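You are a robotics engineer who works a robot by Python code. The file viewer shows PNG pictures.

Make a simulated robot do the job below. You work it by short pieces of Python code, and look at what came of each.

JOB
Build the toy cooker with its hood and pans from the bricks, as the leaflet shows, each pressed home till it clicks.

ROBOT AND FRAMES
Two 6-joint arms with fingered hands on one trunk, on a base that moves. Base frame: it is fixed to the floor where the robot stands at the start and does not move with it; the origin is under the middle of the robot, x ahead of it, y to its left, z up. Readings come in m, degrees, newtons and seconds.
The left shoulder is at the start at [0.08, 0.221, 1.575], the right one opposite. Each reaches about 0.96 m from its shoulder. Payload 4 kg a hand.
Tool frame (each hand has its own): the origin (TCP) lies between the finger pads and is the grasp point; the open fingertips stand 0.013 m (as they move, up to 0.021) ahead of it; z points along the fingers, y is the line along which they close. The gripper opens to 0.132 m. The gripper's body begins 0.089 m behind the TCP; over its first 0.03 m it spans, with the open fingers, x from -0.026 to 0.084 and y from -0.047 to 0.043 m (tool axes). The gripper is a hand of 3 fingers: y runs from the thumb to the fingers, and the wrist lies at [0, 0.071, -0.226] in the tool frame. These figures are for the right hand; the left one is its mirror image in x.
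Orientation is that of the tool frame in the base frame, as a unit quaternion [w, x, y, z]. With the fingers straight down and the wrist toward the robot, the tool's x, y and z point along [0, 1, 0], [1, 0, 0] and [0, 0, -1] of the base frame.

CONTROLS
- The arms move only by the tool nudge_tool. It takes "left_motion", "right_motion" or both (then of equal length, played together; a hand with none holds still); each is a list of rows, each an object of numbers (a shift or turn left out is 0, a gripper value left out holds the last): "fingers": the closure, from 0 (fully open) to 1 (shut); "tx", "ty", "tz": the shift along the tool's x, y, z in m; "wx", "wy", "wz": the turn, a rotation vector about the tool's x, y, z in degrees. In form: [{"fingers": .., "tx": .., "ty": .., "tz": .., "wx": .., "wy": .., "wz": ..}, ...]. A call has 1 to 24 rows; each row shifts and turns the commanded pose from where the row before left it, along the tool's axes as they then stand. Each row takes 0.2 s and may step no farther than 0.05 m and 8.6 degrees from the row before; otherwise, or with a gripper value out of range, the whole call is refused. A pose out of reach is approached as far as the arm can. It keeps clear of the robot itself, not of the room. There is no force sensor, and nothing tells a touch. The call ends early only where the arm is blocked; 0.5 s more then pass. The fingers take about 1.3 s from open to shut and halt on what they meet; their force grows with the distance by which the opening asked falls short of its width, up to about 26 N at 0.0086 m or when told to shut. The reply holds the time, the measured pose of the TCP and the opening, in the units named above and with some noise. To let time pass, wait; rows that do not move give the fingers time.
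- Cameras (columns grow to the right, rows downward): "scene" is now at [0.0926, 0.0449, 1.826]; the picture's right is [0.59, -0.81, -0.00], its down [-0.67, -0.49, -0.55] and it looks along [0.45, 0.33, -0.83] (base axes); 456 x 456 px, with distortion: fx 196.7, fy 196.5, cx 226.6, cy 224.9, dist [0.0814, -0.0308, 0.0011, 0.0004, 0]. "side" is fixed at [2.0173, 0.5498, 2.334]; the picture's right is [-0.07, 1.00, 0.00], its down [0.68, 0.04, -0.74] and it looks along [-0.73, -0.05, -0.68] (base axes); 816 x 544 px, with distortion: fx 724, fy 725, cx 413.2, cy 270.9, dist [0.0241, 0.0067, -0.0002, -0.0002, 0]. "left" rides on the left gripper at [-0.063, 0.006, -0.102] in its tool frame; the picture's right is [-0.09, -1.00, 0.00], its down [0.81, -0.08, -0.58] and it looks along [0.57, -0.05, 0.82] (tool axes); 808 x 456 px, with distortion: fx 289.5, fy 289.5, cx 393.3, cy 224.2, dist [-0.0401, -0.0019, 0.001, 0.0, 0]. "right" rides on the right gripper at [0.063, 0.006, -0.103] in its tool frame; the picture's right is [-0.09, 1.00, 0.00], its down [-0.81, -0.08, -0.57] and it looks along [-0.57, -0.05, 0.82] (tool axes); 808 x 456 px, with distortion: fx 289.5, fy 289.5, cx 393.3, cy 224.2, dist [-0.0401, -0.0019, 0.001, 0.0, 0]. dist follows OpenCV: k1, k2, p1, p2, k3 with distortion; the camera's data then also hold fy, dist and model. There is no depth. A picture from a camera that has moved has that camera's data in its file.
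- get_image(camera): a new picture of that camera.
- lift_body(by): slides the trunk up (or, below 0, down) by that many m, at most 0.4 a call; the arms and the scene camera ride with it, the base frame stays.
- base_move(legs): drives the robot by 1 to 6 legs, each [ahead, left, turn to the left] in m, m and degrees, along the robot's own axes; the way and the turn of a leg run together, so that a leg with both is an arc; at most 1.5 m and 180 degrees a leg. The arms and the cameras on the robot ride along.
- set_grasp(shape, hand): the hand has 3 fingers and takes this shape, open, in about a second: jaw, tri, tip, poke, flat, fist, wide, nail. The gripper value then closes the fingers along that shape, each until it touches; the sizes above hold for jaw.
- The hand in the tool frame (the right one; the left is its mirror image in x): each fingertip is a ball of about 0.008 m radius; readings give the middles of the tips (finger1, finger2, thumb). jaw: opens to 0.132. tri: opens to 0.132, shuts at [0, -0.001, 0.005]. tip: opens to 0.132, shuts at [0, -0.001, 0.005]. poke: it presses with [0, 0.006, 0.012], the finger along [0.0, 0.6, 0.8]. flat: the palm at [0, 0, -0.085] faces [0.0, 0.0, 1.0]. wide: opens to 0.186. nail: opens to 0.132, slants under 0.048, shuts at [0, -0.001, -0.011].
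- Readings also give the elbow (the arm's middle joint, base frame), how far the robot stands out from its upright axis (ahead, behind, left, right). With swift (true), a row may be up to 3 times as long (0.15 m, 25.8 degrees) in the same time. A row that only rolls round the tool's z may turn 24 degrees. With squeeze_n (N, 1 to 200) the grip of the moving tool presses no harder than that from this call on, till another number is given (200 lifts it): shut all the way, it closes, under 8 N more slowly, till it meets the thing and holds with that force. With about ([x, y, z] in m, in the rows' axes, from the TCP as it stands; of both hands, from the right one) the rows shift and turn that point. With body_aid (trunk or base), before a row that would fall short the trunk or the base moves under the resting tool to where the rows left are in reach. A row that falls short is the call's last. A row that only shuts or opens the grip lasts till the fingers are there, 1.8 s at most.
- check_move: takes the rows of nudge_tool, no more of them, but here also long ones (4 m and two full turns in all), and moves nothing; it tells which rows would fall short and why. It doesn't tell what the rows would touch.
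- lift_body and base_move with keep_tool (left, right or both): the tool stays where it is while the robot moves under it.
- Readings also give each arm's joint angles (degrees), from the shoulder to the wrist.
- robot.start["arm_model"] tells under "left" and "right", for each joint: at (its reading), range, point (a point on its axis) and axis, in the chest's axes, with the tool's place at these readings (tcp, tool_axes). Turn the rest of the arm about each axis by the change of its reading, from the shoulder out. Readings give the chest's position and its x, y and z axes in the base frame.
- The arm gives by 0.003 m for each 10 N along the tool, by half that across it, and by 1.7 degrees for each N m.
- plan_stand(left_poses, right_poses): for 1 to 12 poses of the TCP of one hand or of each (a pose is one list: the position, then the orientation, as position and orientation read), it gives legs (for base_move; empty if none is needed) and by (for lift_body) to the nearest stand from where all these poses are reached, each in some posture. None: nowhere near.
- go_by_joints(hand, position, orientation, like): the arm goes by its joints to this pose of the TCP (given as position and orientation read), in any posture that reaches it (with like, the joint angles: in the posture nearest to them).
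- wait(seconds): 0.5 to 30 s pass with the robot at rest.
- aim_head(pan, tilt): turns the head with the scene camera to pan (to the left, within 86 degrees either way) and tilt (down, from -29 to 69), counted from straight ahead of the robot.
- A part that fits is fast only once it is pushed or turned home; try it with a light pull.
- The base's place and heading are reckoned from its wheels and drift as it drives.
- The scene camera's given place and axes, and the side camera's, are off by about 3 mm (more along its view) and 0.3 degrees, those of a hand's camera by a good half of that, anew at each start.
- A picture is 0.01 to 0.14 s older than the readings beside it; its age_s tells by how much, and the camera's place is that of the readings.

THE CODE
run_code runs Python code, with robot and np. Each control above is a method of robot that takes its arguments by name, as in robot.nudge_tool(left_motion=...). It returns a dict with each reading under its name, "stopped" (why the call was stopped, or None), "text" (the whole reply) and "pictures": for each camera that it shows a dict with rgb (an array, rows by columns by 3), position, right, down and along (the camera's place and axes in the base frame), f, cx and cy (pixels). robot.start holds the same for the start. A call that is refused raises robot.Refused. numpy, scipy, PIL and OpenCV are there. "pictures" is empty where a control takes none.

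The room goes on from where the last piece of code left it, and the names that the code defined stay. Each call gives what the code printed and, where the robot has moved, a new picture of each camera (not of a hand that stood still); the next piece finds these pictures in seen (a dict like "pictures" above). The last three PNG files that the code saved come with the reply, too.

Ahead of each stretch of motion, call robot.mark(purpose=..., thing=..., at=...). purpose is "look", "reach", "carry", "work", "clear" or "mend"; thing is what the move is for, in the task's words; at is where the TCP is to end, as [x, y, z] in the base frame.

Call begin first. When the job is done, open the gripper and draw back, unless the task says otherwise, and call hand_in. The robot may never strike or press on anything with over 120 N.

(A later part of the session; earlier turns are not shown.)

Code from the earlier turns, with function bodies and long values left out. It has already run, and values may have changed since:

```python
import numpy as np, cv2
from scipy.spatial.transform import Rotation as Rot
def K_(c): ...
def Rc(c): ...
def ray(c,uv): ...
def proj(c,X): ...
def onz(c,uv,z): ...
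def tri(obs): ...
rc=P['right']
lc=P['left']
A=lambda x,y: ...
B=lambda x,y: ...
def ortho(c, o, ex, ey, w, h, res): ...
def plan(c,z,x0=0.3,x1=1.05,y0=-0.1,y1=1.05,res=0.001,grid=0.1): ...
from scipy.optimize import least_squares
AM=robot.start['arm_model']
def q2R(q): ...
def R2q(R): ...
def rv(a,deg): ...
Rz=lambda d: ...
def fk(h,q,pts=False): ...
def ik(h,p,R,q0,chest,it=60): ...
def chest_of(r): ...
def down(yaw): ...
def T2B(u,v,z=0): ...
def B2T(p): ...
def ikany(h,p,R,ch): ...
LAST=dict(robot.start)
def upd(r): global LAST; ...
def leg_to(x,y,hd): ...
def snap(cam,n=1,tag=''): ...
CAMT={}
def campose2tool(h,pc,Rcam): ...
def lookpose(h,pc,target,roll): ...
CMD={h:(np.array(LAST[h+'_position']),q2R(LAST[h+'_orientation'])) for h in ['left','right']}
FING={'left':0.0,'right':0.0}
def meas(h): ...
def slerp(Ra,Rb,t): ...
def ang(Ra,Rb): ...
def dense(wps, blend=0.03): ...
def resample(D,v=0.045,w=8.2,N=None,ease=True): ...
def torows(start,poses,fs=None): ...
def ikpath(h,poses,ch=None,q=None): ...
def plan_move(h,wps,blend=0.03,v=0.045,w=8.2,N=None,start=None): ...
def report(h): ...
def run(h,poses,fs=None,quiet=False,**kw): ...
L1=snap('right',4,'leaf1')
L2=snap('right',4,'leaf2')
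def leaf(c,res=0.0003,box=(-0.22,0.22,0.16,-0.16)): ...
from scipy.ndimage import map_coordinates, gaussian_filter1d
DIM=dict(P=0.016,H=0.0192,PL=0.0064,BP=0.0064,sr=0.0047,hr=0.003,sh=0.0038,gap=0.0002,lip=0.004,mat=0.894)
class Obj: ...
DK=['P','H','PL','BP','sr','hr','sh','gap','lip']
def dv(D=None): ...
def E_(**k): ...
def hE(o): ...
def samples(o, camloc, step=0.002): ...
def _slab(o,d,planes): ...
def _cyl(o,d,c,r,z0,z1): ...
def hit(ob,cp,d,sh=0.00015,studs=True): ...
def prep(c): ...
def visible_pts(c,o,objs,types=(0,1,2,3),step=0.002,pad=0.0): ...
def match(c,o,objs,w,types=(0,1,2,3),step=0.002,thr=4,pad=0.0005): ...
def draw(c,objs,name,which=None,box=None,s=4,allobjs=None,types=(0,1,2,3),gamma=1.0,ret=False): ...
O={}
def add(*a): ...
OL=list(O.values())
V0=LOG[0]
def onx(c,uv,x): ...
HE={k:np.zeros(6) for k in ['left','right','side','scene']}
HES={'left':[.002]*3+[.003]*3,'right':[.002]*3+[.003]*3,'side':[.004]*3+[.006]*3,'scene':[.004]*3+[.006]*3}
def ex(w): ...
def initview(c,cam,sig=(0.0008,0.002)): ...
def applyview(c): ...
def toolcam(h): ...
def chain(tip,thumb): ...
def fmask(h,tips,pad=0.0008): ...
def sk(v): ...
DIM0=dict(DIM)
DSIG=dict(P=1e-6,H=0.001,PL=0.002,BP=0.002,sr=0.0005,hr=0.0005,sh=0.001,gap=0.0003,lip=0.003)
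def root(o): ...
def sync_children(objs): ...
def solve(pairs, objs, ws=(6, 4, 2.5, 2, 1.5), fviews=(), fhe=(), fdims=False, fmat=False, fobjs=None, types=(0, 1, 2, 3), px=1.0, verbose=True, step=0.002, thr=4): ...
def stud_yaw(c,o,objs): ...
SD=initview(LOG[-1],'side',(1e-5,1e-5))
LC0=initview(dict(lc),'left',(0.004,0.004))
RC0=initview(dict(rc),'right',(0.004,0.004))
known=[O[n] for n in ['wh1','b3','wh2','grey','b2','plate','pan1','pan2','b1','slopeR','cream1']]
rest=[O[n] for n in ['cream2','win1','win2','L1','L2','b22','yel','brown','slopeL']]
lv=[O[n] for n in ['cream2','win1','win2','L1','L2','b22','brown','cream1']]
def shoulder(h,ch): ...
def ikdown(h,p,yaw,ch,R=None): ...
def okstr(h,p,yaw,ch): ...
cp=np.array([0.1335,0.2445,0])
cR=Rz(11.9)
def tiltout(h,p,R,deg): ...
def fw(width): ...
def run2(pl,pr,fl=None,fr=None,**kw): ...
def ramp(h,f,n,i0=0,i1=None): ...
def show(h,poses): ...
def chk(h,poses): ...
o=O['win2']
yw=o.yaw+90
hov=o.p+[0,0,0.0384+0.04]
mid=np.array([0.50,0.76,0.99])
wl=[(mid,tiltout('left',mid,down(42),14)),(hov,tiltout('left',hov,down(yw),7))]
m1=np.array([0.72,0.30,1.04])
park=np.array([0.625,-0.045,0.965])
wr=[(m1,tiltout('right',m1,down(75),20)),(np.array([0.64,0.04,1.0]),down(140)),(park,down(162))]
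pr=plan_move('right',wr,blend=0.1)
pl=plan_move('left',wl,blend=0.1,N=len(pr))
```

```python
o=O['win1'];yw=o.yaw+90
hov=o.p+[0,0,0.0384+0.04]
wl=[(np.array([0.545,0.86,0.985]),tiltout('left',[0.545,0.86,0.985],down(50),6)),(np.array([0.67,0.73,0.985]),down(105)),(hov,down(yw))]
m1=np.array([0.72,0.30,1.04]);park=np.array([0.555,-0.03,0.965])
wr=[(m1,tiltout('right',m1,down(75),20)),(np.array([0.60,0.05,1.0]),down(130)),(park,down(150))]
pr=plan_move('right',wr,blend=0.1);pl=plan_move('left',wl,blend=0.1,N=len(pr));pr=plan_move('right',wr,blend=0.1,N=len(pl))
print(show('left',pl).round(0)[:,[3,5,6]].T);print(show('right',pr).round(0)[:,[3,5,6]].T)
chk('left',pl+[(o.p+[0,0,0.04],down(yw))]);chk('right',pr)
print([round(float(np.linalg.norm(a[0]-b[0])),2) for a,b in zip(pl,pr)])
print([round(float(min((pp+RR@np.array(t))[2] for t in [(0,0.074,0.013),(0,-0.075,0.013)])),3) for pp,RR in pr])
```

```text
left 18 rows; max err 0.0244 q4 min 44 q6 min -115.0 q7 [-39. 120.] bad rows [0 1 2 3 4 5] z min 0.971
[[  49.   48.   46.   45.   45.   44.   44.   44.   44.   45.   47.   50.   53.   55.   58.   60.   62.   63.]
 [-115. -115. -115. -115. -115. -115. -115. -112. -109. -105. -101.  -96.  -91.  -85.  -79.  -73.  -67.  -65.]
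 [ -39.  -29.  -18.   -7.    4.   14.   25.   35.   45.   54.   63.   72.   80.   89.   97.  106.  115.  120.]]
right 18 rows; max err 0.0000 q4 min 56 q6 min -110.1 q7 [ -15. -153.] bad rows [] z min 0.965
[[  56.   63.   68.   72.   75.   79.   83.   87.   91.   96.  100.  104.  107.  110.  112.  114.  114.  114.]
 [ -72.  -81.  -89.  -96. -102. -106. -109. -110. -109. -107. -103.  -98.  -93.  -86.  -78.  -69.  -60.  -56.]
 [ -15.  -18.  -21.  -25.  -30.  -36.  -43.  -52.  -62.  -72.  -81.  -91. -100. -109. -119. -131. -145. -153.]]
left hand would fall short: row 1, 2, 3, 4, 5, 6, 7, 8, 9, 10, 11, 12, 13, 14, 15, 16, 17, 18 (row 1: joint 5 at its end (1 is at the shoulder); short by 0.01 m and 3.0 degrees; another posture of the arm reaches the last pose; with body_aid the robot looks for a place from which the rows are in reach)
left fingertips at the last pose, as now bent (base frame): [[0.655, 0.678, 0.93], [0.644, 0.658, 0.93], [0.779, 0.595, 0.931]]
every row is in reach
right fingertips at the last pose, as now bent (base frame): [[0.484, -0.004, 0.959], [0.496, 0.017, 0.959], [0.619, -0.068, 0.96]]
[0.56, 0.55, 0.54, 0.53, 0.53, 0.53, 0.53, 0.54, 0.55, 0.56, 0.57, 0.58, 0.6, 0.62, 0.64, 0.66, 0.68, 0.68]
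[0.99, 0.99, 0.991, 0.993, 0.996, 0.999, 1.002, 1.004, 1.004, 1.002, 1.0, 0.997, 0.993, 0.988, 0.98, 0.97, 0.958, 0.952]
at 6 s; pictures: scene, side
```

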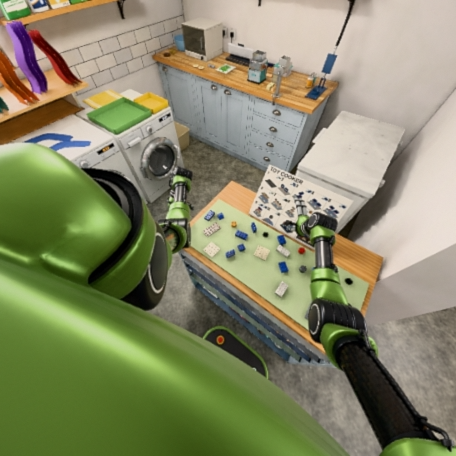

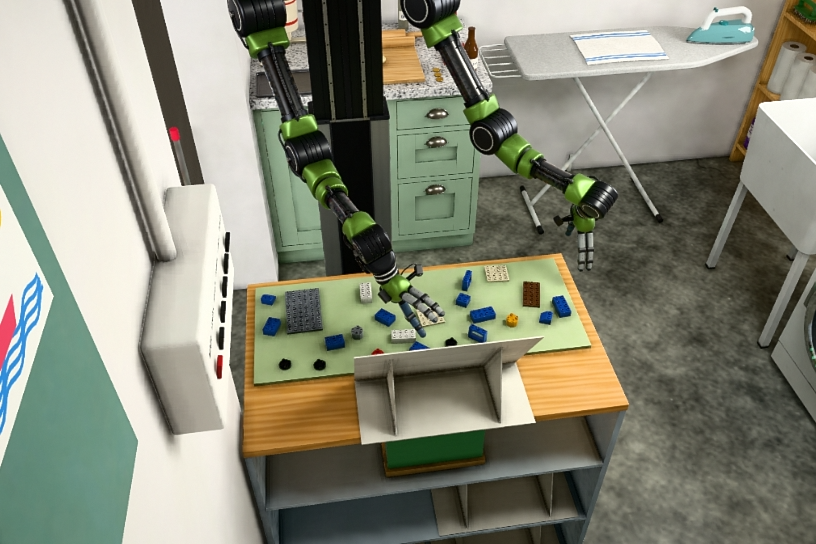

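```python
def ikfree(h,p,R,q0,ch):
    old=AM[h]['range'][5];AM[h]['range'][5]=[-150,150]
    try: return ik(h,p,R,q0,ch)
    finally: AM[h]['range'][5]=old
def fixtilt(h,D,qlim=-111.5,ch=None,q=None):
    ch=ch or chest_of(LAST);q=np.array(LAST[h+'_joint angles'] if q is None else q,float)
    s=np.r_[0,np.cumsum([max(np.linalg.norm(a[0]-b[0])/0.045,ang(a[1],b[1])/8.2,1e-9) for a,b in zip(D[:-1],D[1:])])]
    Q=[]
    for p,R in D: q,e=ikfree(h,p,R,q,ch);Q.append(q)
    need=np.zeros(len(D))
    for i,(p,R) in enumerate(D):
        lim=min(qlim,Q[0][5]+s[i]*1.0,Q[-1][5]+(s[-1]-s[i])*1.0)
        if Q[i][5]<lim-1e-6:
            a,b=0,45
            for _ in range(6):
                m=(a+b)/2;qq,e=ikfree(h,p,tiltout(h,p,R,m),Q[i],ch)
                if qq[5]<lim: a=m
                else: b=m
            need[i]=b
    if need.max()==0: return D
    env=np.max(need[None,:]-3.0*np.abs(s[:,None]-s[None,:]),1).clip(0)
    env=np.maximum(need,np.minimum(env,np.minimum(s,s[-1]-s)*6));env[0]=env[-1]=0
    return [(p,tiltout(h,p,R,t)) for (p,R),t in zip(D,env)]
def plan_move(h,wps,blend=0.03,v=0.045,w=8.2,N=None,start=None,fix=True,ch=None,q=None):
    D=dense([start or CMD[h]]+[(np.array(p,float),R) for p,R in wps],blend)
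    if fix: D=fixtilt(h,D,ch=ch,q=q)
    return resample(D,v,w,N)
wl=[(np.array([0.57,0.87,0.985]),down(45)),(np.array([0.68,0.73,0.985]),down(105)),(hov,down(yw))]
pl=plan_move('left',wl,blend=0.1,N=len(pr));pr=plan_move('right',wr,blend=0.1,N=len(pl))
print(show('left',pl).round(0)[:,[3,5,6]].T);show('right',pr)
print([round(float(np.degrees(np.arccos(-R[2,2])))) for _,R in pl])
chk('left',pl+[(o.p+[0,0,0.04],down(yw))]);chk('right',pr)
```

```text
left 20 rows; max err 0.0000 q4 min 30 q6 min -113.7 q7 [-42. 120.] bad rows [] z min 0.971
[[  56.   62.   64.   66.   61.   56.   50.   44.   39.   34.   30.   34.   40.   45.   49.   53.   57.   60.   62.   63.]
 [-114. -113. -112. -111. -112. -113. -113. -111. -109. -107. -103. -101.  -98.  -94.  -89.  -84.  -78.  -73.  -67.  -65.]
 [ -42.  -35.  -26.  -17.   -8.    2.   11.   20.   28.   37.   45.   54.   63.   72.   81.   89.   98.  106.  115.  120.]]
right 20 rows; max err 0.0000 q4 min 56 q6 min -110.1 q7 [ -15. -153.] bad rows [] z min 0.965
code21:32: RuntimeWarning: invalid value encountered in arccos
  print([round(float(np.degrees(np.arccos(-R[2,2])))) for _,R in pl])
Traceback (most recent call last):
  File "code21", line 32, in <module>
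    print([round(float(np.degrees(np.arccos(-R[2,2])))) for _,R in pl])
           ~~~~~^^^^^^^^^^^^^^^^^^^^^^^^^^^^^^^^^^^^^^^
ValueError: cannot convert float NaN to integer
at 6 s; pictures: none, as the robot has not moved
```

```python
tiltof=lambda R: float(np.degrees(np.arccos(np.clip(-R[2,2],-1,1))))
print([round(tiltof(R)) for _,R in pl])
t1=chk('left',pl+[(o.p+[0,0,0.04],down(yw))]);t2=chk('right',pr)
def mark(purpose,thing,at): robot.mark(purpose=purpose,thing=thing,at=[round(float(x),4) for x in at])
def hsnap(h,tag,n=3,tips=None):
    c=snap(h,n,tag);initview(c,h);c['tips']=LAST[h+'_fingertips'];c['mask']=fmask(h,LAST[h+'_fingertips']);c['meas']=meas(h);c['cmd']=CMD[h];return c
if 'every row' in t1 and 'every row' in t2:
    mark('reach','first window brick',hov)
    run2(pl,pr,ramp('left',fw(0.040),len(pl),4,len(pl)-2),None)
    cL=hsnap('left','w1 hover');cR_=hsnap('right','park')
    print(LAST['left_fingertips'])
    draw(cL,OL,'a.png',box=(0,0,808,456),s=2);draw(cR_,OL,'b.png',box=(0,0,808,456),s=2)
```

```text
[4, 10, 14, 18, 17, 14, 12, 9, 6, 3, 1, 0, 0, 0, 0, 0, 0, 0, 0, 0]
every row is in reach
left fingertips at the last pose, as now bent (base frame): [[0.655, 0.679, 0.93], [0.644, 0.658, 0.93], [0.779, 0.595, 0.931]]
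every row is in reach
right fingertips at the last pose, as now bent (base frame): [[0.484, -0.003, 0.959], [0.496, 0.018, 0.959], [0.619, -0.067, 0.96]]
left t=11.4 pos [0.7143 0.6322 0.9736] err mm [-0.9 -3.5  3. ] rot err [-0.08 -0.31 -0.29] grip 0.0388 q [10.0, 23.2, 0.0, 65.5, 34.0, -65.3, 120.3] chest z 1.5748 stopped None
right t=11.4 pos [ 0.5528 -0.0312  0.9642] err mm [-2.2 -1.2 -0.8] rot err [ 0.31 -0.08 -0.16] grip 0.132 q [20.6, -22.0, 0.0, 114.5, -16.3, -55.6, -153.6] chest z 1.5748 stopped None
[[-0.0118, 0.0276, 0.006], [0.0118, 0.0284, 0.0065], [-0.0005, -0.0294, 0.0046]]
at 11 s; pictures: scene, right, left, side, a.png, b.png
```

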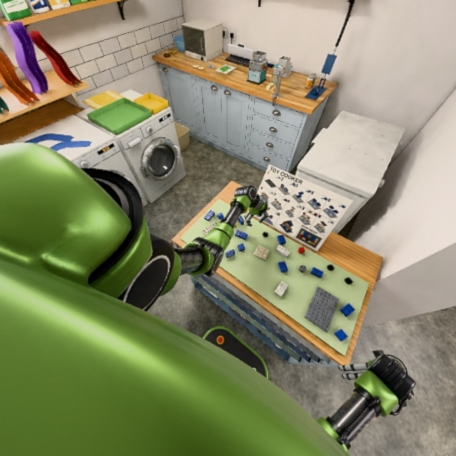

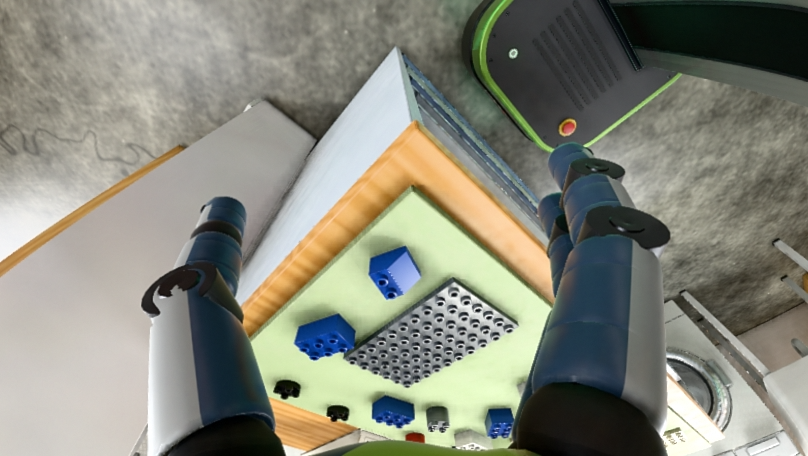

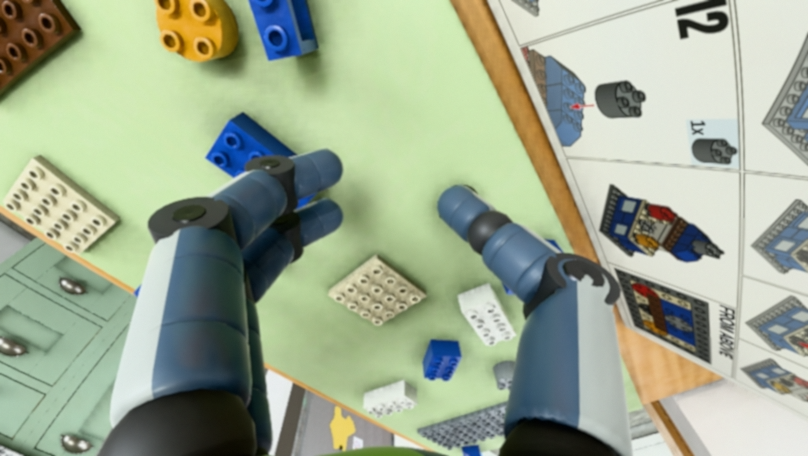

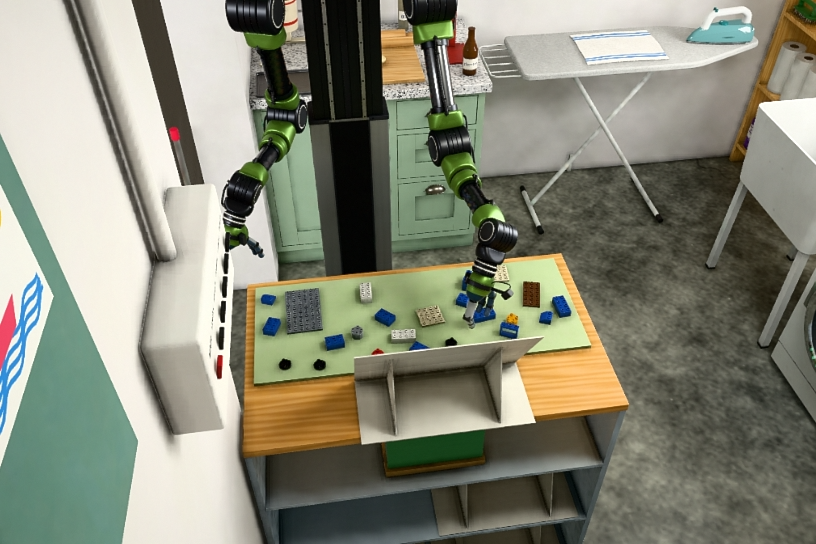

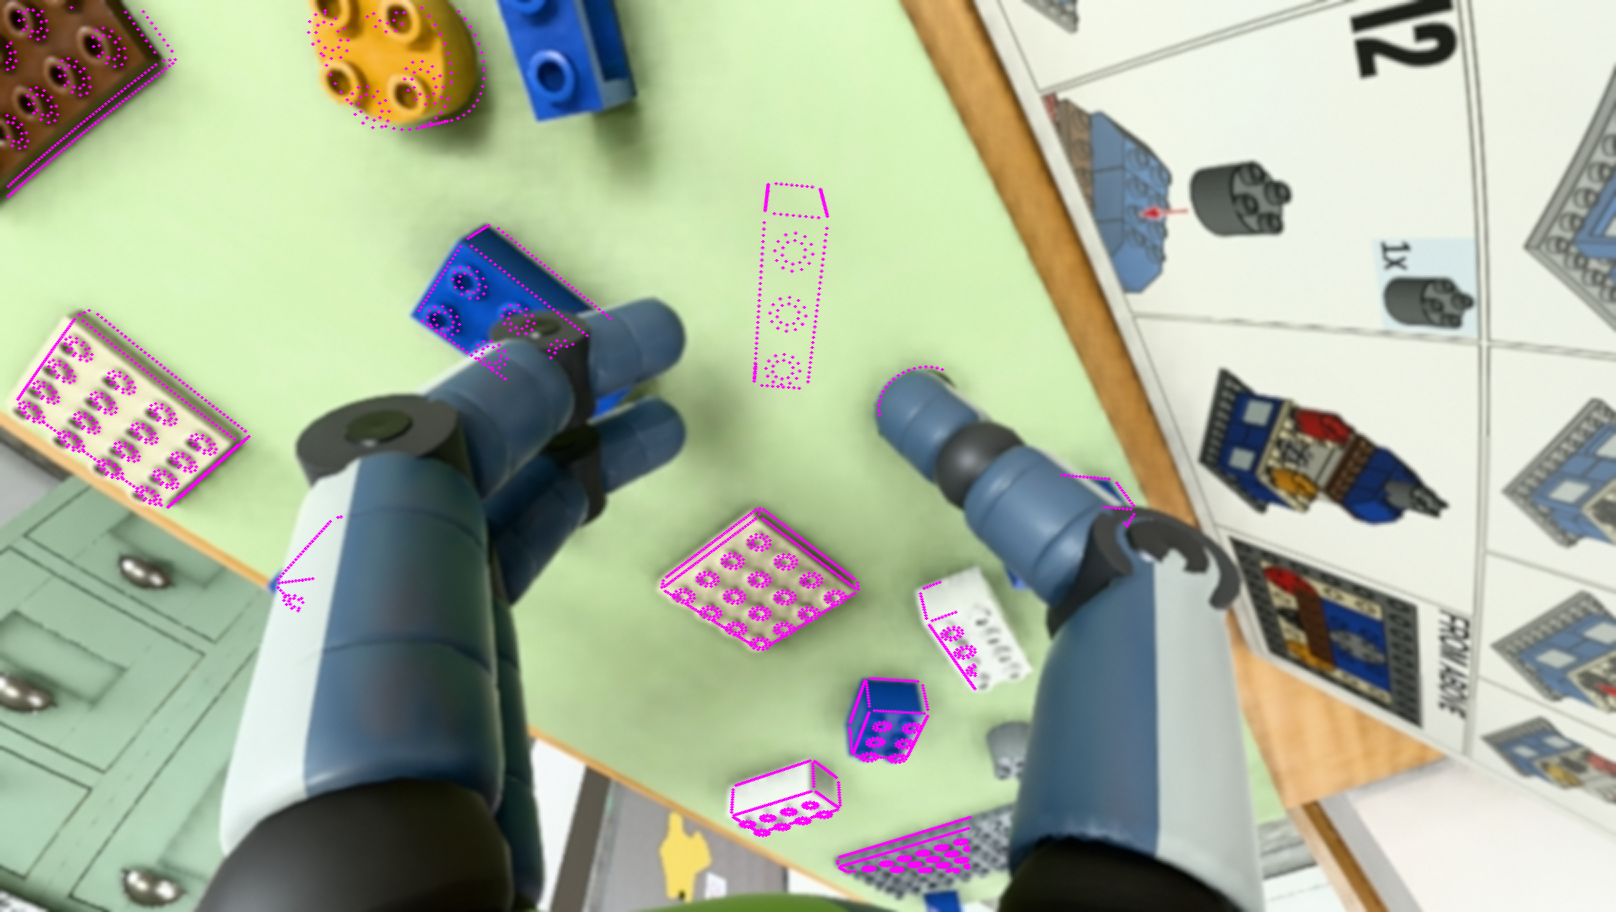

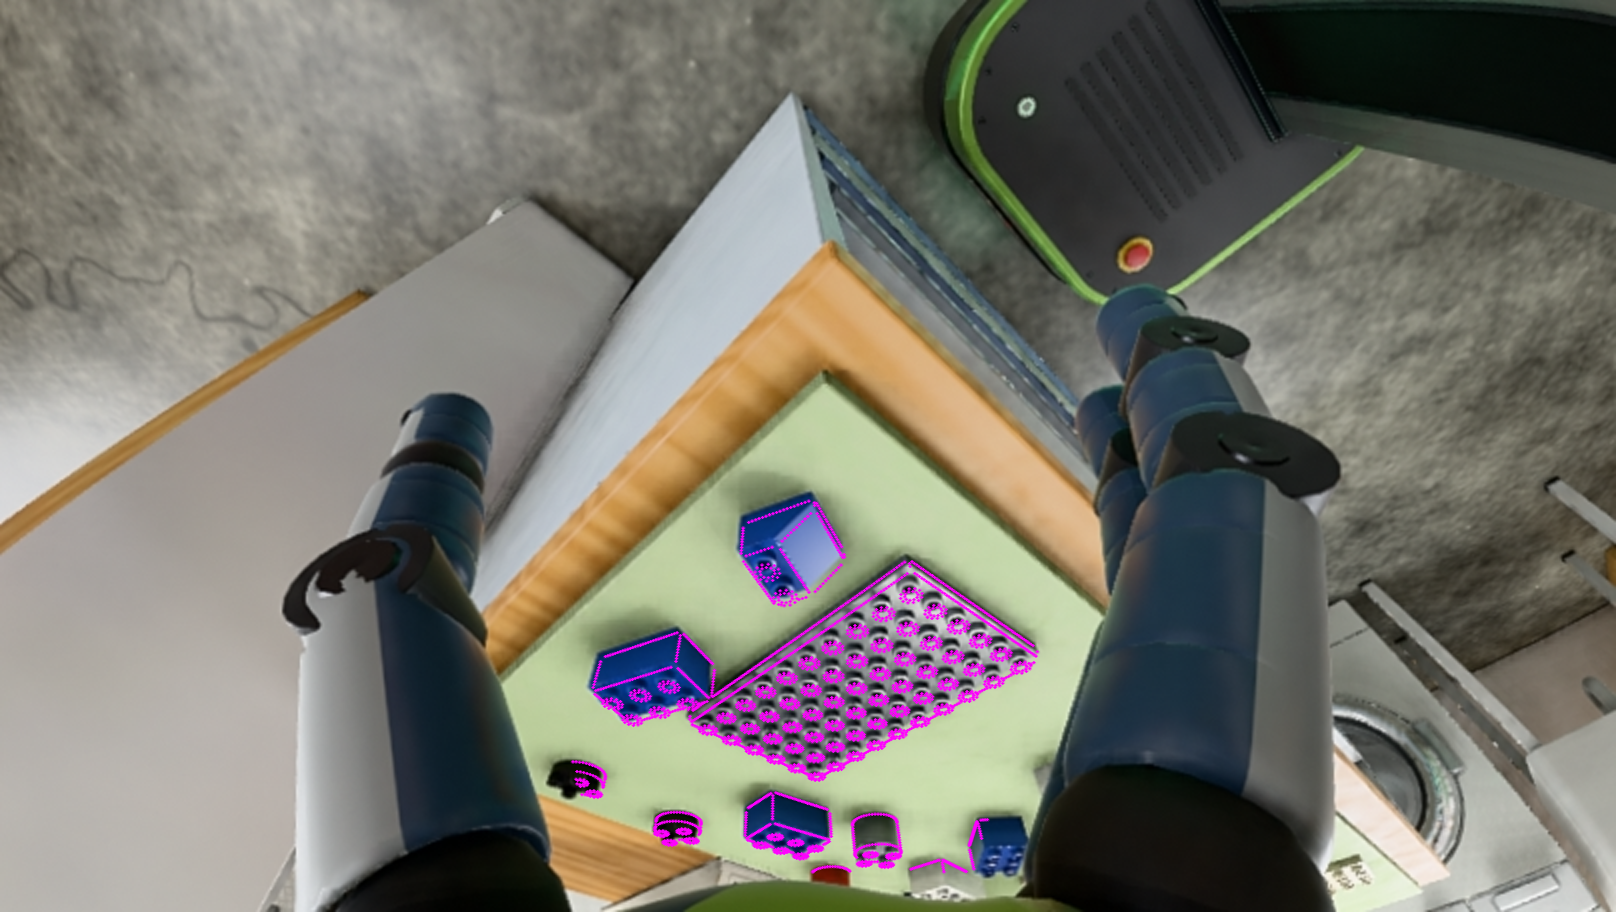

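```python
tcL=toolcam('left')
print('finger mid',onx(tcL,[(189,213)],-0.023),'distal',onx(tcL,[(269,164)],-0.021),'tip',onx(tcL,[(322,169)],-0.012), 'far distal',onx(tcL,[(287,220)],0.003))
print('thumb mid',onx(tcL,[(583,271)],-0.011),'distal',onx(tcL,[(490,232)],0),'tip',onx(tcL,[(458,203)],0))
print(proj(tcL,LAST['left_fingertips']))
SD1=initview(snap('side',4,'side1'),'side',(1e-5,1e-5))
a=onz(cL,[(276,37),(264,-2)],DIM['mat']+0.0426);print(a)
d=a[1]-a[0];d/=np.linalg.norm(d);o=O['win1'];o.p=a[0]+d*0.016;o.p[2]=DIM['mat'];o.R=Rz(np.degrees(np.arctan2(d[1],d[0])));print(o.p,o.yaw)
draw(SD1,OL,'a.png',box=(410,255,580,360),s=8,types=(0,3));draw(SD1,OL,'b.png',box=(250,255,470,380),s=6,types=(0,3))
```

```text
finger mid [[-0.023   0.0511 -0.0451]] distal [[-0.021   0.0445 -0.0111]] tip [[-0.012   0.0309  0.0072]] far distal [[ 0.003   0.0419 -0.0089]]
thumb mid [[-0.011  -0.0523 -0.0426]] distal [[ 0.     -0.0369 -0.0112]] tip [[ 0.     -0.028   0.0093]]
[[329.6202 171.4042]
 [329.808  218.9835]
 [463.3821 207.9029]]
[[0.6929 0.7048 0.9348]
 [0.6967 0.7179 0.9348]]
[0.6973 0.7202 0.8922] 73.98108452304821
at 11 s; pictures: a.png, b.png
```

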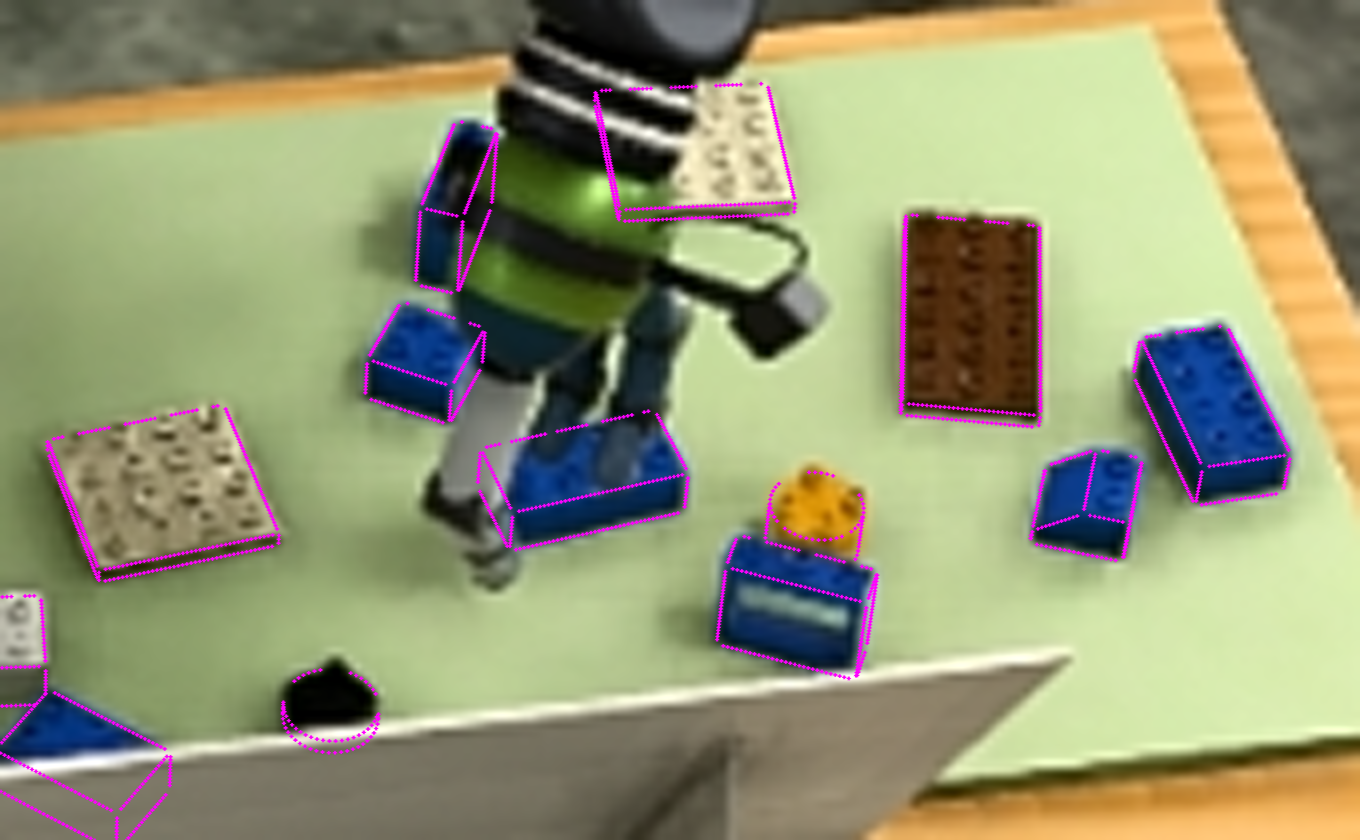

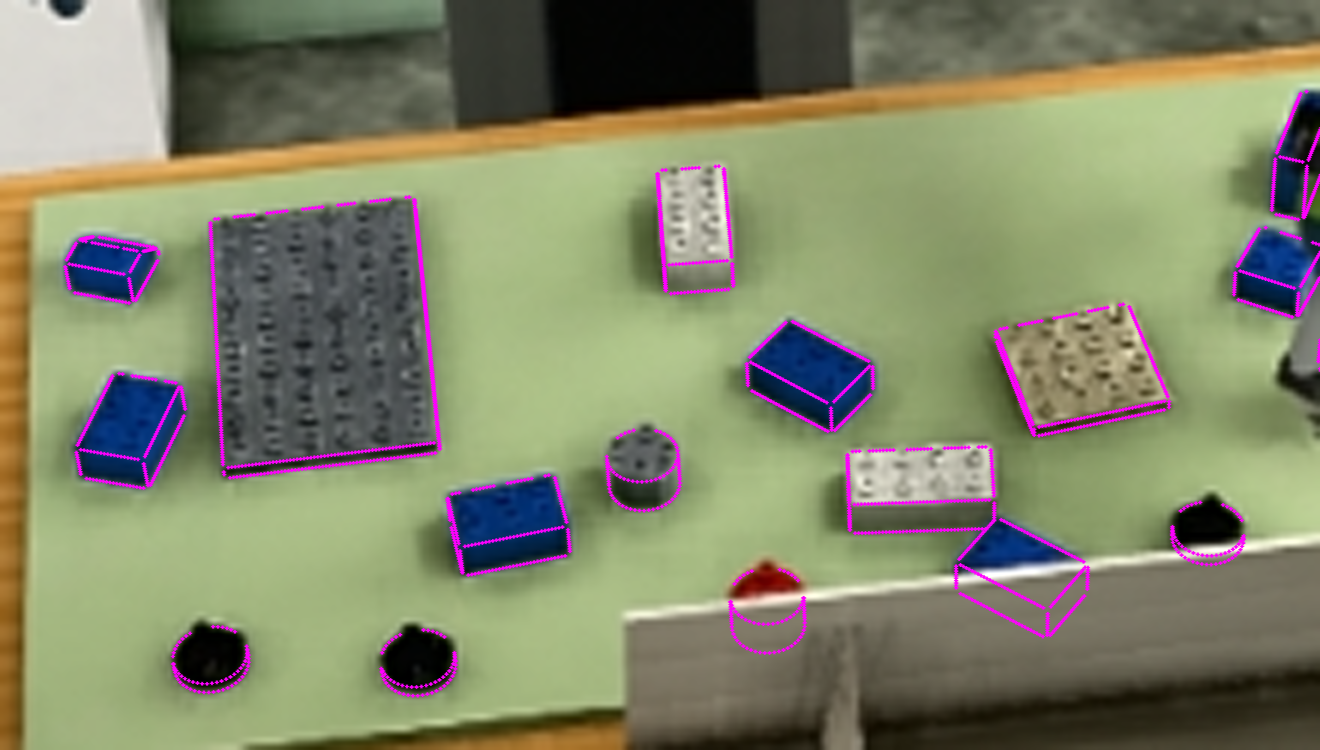

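```python
def chain(tip,thumb):
    s=-1 if thumb else 1; y=tip[1]*s;x=tip[0]
    xb=0 if thumb else np.sign(x)*0.012
    ys=[0.008,0.028,0.05,0.074]
    dy=np.interp(y,ys,[0.018,0.014,0.004,-0.008] if not thumb else [0.015,0.010,0.002,-0.005]);dz=-np.sqrt(0.0235**2-dy**2)
    my=np.interp(y,ys,[0.044,0.049,0.053,0.054] if not thumb else [0.046,0.054,0.058,0.058]);mz=np.interp(y,ys,[-0.040,-0.044,-0.047,-0.049])
    pts=[np.array(tip),np.array([x*.75+xb*.25,s*(y+dy),tip[2]+dz]),np.array([(x+xb)/2,s*my,mz]),np.array([xb,s*(0.035 if thumb else 0.031),-0.088])]
    return pts,np.array([0.0082,0.0105,0.0125,0.012])+(0.001 if thumb else 0)
def ballfit(c,h,uv0,r0,a0,a1):
    # silhouette arc of a fingertip between image angles a0..a1
    im=prep(c);P_=[]
    for a in np.radians(np.linspace(a0,a1,25)):
        n=np.array([np.cos(a),np.sin(a)]);s=np.arange(r0-6,r0+6,0.25);g=(np.array(uv0)+s[:,None]*n).astype(np.float32)[None]
        pr_=cv2.remap(im,g[...,0],g[...,1],cv2.INTER_CUBIC)[0];G=np.linalg.norm(gaussian_filter1d(pr_,2,axis=0,order=1,mode='nearest'),axis=1);P_.append(g[0,np.argmax(G)])
    P_=np.array(P_);tc=dict(c);tc['position']=np.zeros(3);tc['right'],tc['down'],tc['along']=np.eye(3);d=ray(tc,P_)
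    f=lambda x: np.arccos(d@(np.r_[x[:2],1]/np.linalg.norm(np.r_[x[:2],1])))-x[2]
    m=d.mean(0);c0=ray(tc,[uv0])[0];s=least_squares(f,[c0[0]/c0[2],c0[1]/c0[2],0.07],loss='soft_l1',f_scale=0.001)
    v=np.r_[s.x[:2],1];return v/np.linalg.norm(v),s.x[2],np.abs(s.fun).mean()*289
TIPOBS={'left':[],'right':[]}
for h,c_,uv,r0,a0,a1,t in [('left',cL,(322,169),20,-95,60,(-0.012,0.0278,0.0055)),('left',cL,(324,216),18,-60,60,(0.012,0.0278,0.0055)),('left',cL,(458,203),20,140,270,(0,-0.0288,0.0045)),
    ('left',LC0,(204,163),24,-100,30,(-0.012,0.074,0.005)),('left',LC0,(221,211),19,-70,20,(0.012,0.074,0.005)),('left',LC0,(561,217),23,170,310,(0,-0.075,0.004)),
    ('right',V0,(570,165),23,150,270,(0.012,0.074,0.005)),('right',V0,(557,212),19,160,250,(-0.012,0.074,0.005)),('right',cR_,(224,219),23,-120,10,(0,-0.075,0.004)),('right',cR_,(570,165),23,150,280,(0.012,0.074,0.005))]:
    v,a,res=ballfit(c_,h,uv,r0,a0,a1);X=CAMT[h][1].T@(np.array(t)-CAMT[h][0]);L=np.linalg.norm(X)
    print(h,uv,'radius mm %.2f res %.2f'%(np.sin(a)*L*1000,res),'obs-pred mm (cam)',((v*L-X)*1000).round(2));TIPOBS[h].append((v,np.array(t)))
```

```text
left (322, 169) radius mm 7.59 res 0.17 obs-pred mm (cam) [-2.25 -1.12 -0.74]
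left (324, 216) radius mm 7.60 res 0.09 obs-pred mm (cam) [-2.48 -2.14 -0.61]
left (458, 203) radius mm 9.49 res 0.18 obs-pred mm (cam) [-1.1  -1.04  0.2 ]
left (204, 163) radius mm 7.67 res 0.20 obs-pred mm (cam) [-1.47 -0.8  -1.13]
left (221, 211) radius mm 7.57 res 0.10 obs-pred mm (cam) [-1.82 -1.96 -1.17]
left (561, 217) radius mm 9.04 res 0.17 obs-pred mm (cam) [-1.49 -1.46  0.84]
right (570, 165) radius mm 7.41 res 0.24 obs-pred mm (cam) [-2.86 -0.37  1.72]
right (557, 212) radius mm 7.74 res 0.07 obs-pred mm (cam) [-2.45 -0.7   1.39]
right (224, 219) radius mm 8.85 res 0.18 obs-pred mm (cam) [-0.48 -0.13 -0.29]
right (570, 165) radius mm 7.37 res 0.33 obs-pred mm (cam) [-2.66  0.19  1.72]
at 11 s; pictures: none, as the robot has not moved
```

```python
HEM={k:np.zeros(6) for k in HE};HEI={k:np.diag(1/np.array(HES[k])**2) for k in HE}
for h in ['left','right']:
    Hh=HEI[h].copy();g=np.zeros(6)
    for v,t in TIPOBS[h]:
        X=CAMT[h][1].T@(t-CAMT[h][0]);Pm=np.eye(3)-np.outer(v,v);J=Pm@np.c_[-np.eye(3),sk(X)];r=Pm@X
        Hh+=J.T@J/0.001**2;g+=J.T@r/0.001**2
    HEM[h]=-np.linalg.solve(Hh,g);HEI[h]=Hh;print(h,HEM[h]*1000)
def solve(pairs,objs,ws=(6,4,2.5,2,1.5),fviews=(),fhe=(),fdims=False,fmat=False,fobjs=None,types=(0,1,2,3),px=1.0,verbose=True,step=0.002,thr=4):
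    idx={};n=0
    def al(k,m):
        nonlocal n; idx[k]=slice(n,n+m);n+=m
    for c in fviews: al(('v',id(c)),6)
    for h in fhe: al(('he',h),6)
    if fdims: al('d',len(DK))
    if fmat: al('m',1)
    for o in fobjs: al(('o',o.name),6)
    for c,_ in pairs: applyview(c)
    for w in ws:
        M=[(c,o,match(c,o,c.get('objs',objs),w,types if w<5 else tuple(t for t in types if t!=1),step if o.nx*o.ny<30 else step,thr)) for c,os in pairs for o in os]
        M=[m for m in M if m[2] is not None and len(m[2]['q'])>0]
        for c,o,m in M:
            ns=np.isin(m['Y'],(1,2));k=min(1,np.sqrt(250/max(ns.sum(),1)));m['w']=np.where(ns,m['w']*k,m['w'])
        for it in range(3):
            Hh=np.zeros((n,n));g=np.zeros(n);stats=[]
            for c,o,m in M:
                Xl=m['C']@dv();X=Xl@o.R.T+o.p;uv=proj(c,X);r=((uv-m['q'])*m['n']).sum(1)
                JX=np.stack([((proj(c,X+1e-6*e)-uv)*m['n']).sum(1)/1e-6 for e in np.eye(3)],1)
                R=Rc(c);Jc=JX@R;Xc=(X-c['position'])@R;Jv=np.c_[-Jc,np.einsum('ni,nij->nj',Jc,sk(Xc))]
                J=np.zeros((len(r),n));ro=o if ('o',o.name) in idx else root(o)
                if ('v',id(c)) in idx: J[:,idx[('v',id(c))]]=Jv
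                if ('he',c['cam']) in idx: J[:,idx[('he',c['cam'])]]=Jv
                if fdims: J[:,idx['d']]=np.einsum('ni,nij->nj',JX@o.R,m['C'])
                if ('o',ro.name) in idx: J[:,idx[('o',ro.name)]]=np.c_[JX,-np.einsum('ni,nij->nj',JX,sk(X-ro.p))]
                k=max(0.5,w*0.3);W=m['w']**2/(1+(r/k)**2)**1.5/px**2
                Hh+=J.T@(J*W[:,None]);g+=J.T@(W*r);stats.append((c.get('tag',c['cam']),o.name,len(r),m['tot'],float(np.median(np.abs(r)))))
            def prior(sl,val,sig,Jm=None):
                J=np.zeros((len(val),n));J[:,sl]=np.eye(len(val)) if Jm is None else Jm
                return J,np.array(val,float),np.array(sig,float)
            PR=[]
            for c in fviews: PR.append(prior(idx[('v',id(c))],c['dl']-c.get('dl0',0),c['sig']))
            for h in fhe: sl=idx[('he',h)];Hh[sl,sl]+=HEI[h];g[sl]+=HEI[h]@(HE[h]-HEM[h])
            if fdims: PR.append(prior(idx['d'],dv()-dv(DIM0),[DSIG[k] for k in DK]))
            if fmat: PR.append(prior(idx['m'],[DIM['mat']-0.894],[0.01]))
            for o,sp in fobjs.items():
                sl=idx[('o',o.name)]
                if sp is None:
                    tz=np.cross([0,0,1],o.R[:,2]);J,val,sig=prior(sl,[0,0,o.p[2]-DIM['mat'],tz[0],tz[1],0],[.01,.01,1e-5,1e-4,1e-4,.3])
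                    if fmat: J[2,idx['m']]=-1
                    PR.append((J,val,sig))
                else:
                    mp,mR,sig,ax=sp;Jm=np.zeros((6,6));Jm[:3,:3]=ax.T;Jm[3:,3:]=ax.T
                    PR.append(prior(sl,Jm@np.r_[o.p-mp,Rot.from_matrix(o.R@mR.T).as_rotvec()],sig,Jm))
            for J,val,sig in PR: Hh+=J.T@(J/sig[:,None]**2);g+=J.T@(val/sig**2)
            d=-np.linalg.solve(Hh,g)
            for c in fviews: c['dl']+=d[idx[('v',id(c))]]
            for h in fhe: HE[h]+=d[idx[('he',h)]]
            if fdims:
                for k,x in zip(DK,d[idx['d']]): DIM[k]+=x
            if fmat: DIM['mat']+=d[idx['m']][0]
            for o in fobjs: x=d[idx[('o',o.name)]];o.p=o.p+x[:3];o.R=ex(x[3:])@o.R
            sync_children([o for o in objs if o not in fobjs])
            for c,_ in pairs: applyview(c)
    if verbose: print(' '.join('%s/%s:%d/%d %.2f |'%s for s in stats))
    Cv=np.linalg.inv(Hh);return {k:np.sqrt(np.diag(Cv)[s]) for k,s in idx.items()}
old=HE['left'].copy();HE['left']=HEM['left'].copy();LC0['dl']-=HE['left']-old
cL['mask']=fmask('left',cL['tips']);applyview(cL)
G=lambda s:[O[n] for n in s.split()]
vL=G('cream1 cream2 brown L1 b3 wh1 wh2');vR=G('plate slopeR b1 b2 grey pan2 b3')
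solve([(cL,vL),(cR_,vR)],OL,ws=(7,5,3,2),fviews=[cL,cR_],fobjs={},types=(0,3))
solve([(cL,G('yel win1')),(SD1,G('yel win1'))],OL,ws=(6,4,3,2),fobjs={o:None for o in G('yel win1')},types=(0,3));print(stud_yaw(cL,O['yel'],OL))
PAIRS=[(V0,G('wh1 b3 wh2 grey b2 plate pan1 pan2 b1 slopeR')),(L1,G('cream1 pan3 wh2 b4 b3 red grey')),(L2,G('pan3 b4 red')),(cR_,vR),(cL,vL+G('yel win1')),(LC0,G('cream2 win2 L1 L2 b22 brown cream1')),(SD,G('cream2 win2 L1 L2 b22 yel brown slopeL wh1 b3 wh2 grey b2 plate b1 slopeR')),(SD1,G('win1'))]
DSIG['H']=1e-6;DIM0['H']=DIM['H']=0.0192
s=solve(PAIRS,OL,ws=(2.5,2,2,1.5),fviews=[V0,L1,L2,cR_,cL,LC0],fhe=['right','left','side'],fdims=True,fmat=True,fobjs={o:None for o in OL})
print({k:round(float(v)*1000,2) for k,v in DIM.items()},s['m']*1000);print({k:(v*1000).round(1) for k,v in HE.items()});print([(c_['dl']*1000).round(1) for c_ in (V0,L1,L2,cR_,cL,LC0)])
print(O['win1'].p,O['win1'].yaw,O['plate'].p,O['plate'].yaw)
draw(cL,OL,'a.png',box=(0,0,540,456),s=3);draw(cR_,OL,'b.png',box=(260,230,540,450),s=5)
```

```text
left [ 1.8851  1.3194  0.5581 -0.4662  0.6211 -0.2668]
right [ 1.9669  0.3138 -2.0652 -0.014   0.6947  0.3263]
w1 hover/cream1:156/176 0.29 | w1 hover/cream2:171/175 0.27 | w1 hover/brown:83/92 0.92 | w1 hover/L1:62/62 0.72 | w1 hover/b3:128/131 0.33 | w1 hover/wh1:120/139 0.26 | w1 hover/wh2:143/152 0.32 | park/plate:316/317 0.25 | park/slopeR:120/121 0.31 | park/b1:120/123 0.25 | park/b2:114/119 0.35 | park/grey:76/76 0.42 | park/pan2:61/61 0.44 | park/b3:42/42 0.56 |
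w1 hover/yel:50/50 0.26 | w1 hover/win1:58/58 0.13 | side1/yel:59/59 0.50 | side1/win1:137/138 0.23 |
(np.float64(0.396263029690026), 51)
V0/wh1:239/254 0.20 | V0/b3:273/273 0.13 | V0/wh2:221/221 0.21 | V0/grey:166/169 0.19 | V0/b2:264/266 0.22 | V0/plate:1472/1517 0.32 | V0/pan1:140/148 0.34 | V0/pan2:108/114 0.30 | V0/b1:255/258 0.28 | V0/slopeR:148/150 0.18 | leaf1/cream1:207/207 0.28 | leaf1/pan3:124/124 0.35 | leaf1/wh2:315/315 0.22 | leaf1/b4:268/273 0.19 | leaf1/b3:83/83 0.28 | leaf1/red:66/69 0.22 | leaf1/grey:135/137 0.23 | leaf2/pan3:139/154 0.34 | leaf2/b4:271/273 0.23 | leaf2/red:166/168 0.24 | park/plate:1599/1632 0.28 | park/slopeR:160/163 0.14 | park/b1:250/255 0.31 | park/b2:240/251 0.35 | park/grey:162/164 0.34 | park/pan2:140/150 0.41 | park/b3:41/42 0.23 | w1 hover/cream1:486/527 0.39 | w1 hover/cream2:497/530 0.45 | w1 hover/brown:170/177 0.25 | w1 hover/L1:112/114 0.36 | w1 hover/b3:253/263 0.45 | w1 hover/wh1:276/313 0.31 | w1 hover/wh2:270/328 0.42 | w1 hover/yel:120/124 0.21 | w1 hover/win1:82/82 0.25 | l0/cream2:430/539 0.27 | l0/win2:191/196 0.21 | l0/L1:196/219 0.38 | l0/L2:23/24 0.37 | l0/b22:172/180 0.27 | l0/brown:397/407 0.55 | l0/cream1:83/115 0.28 | side/cream2:535/535 0.30 | side/win2:202/211 0.30 | side/L1:319/333 0.25 | side/L2:324/337 0.26 | side/b22:196/201 0.26 | side/yel:148/148 0.37 | side/brown:596/608 0.30 | side/slopeL:173/175 0.18 | side/wh1:343/343 0.27 | side/b3:260/273 0.20 | side/wh2:326/329 0.30 | side/grey:170/170 0.34 | side/b2:247/269 0.24 | side/plate:1670/1691 0.34 | side/b1:234/270 0.29 | side/slopeR:161/170 0.34 | side1/win1:191/207 0.24 |
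{'P': 16.0, 'H': 19.2, 'PL': 6.3, 'BP': 6.33, 'sr': 4.65, 'hr': 2.73, 'sh': 4.28, 'gap': 0.31, 'lip': 6.88, 'mat': 892.45} [0.6027]
{'left': array([ 1.1,  1. ,  0.3, -1.7,  5.2,  1.3]), 'right': array([ 1.2,  0.6, -2.2, -0.9,  4.2,  0.7]), 'side': array([-0.2, -1.3,  2.2, -3. ,  0.9,  1.3]), 'scene': array([0., 0., 0., 0., 0., 0.])}
[array([-0.6, -0.1, -0.1, -0.4, -0.2,  0.4]), array([ 0.4,  0.4,  0.9, -0.7,  2.1,  0.1]), array([ 0.1,  0.4, -0.7, -0.4, -0.3, -0.4]), array([-0.2,  0.2, -0.1,  0.5, -0.2,  0.3]), array([-0.4, -0.8, -0.2,  0.1,  1.9,  0.3]), array([-0.8, -1.4, -2.4,  0.1, -0.7,  2.1])]
[0.6983 0.7186 0.8924] 73.86318712442625 [0.6434 0.1569 0.8924] 13.035591610032627
at 11 s; pictures: a.png, b.png
```

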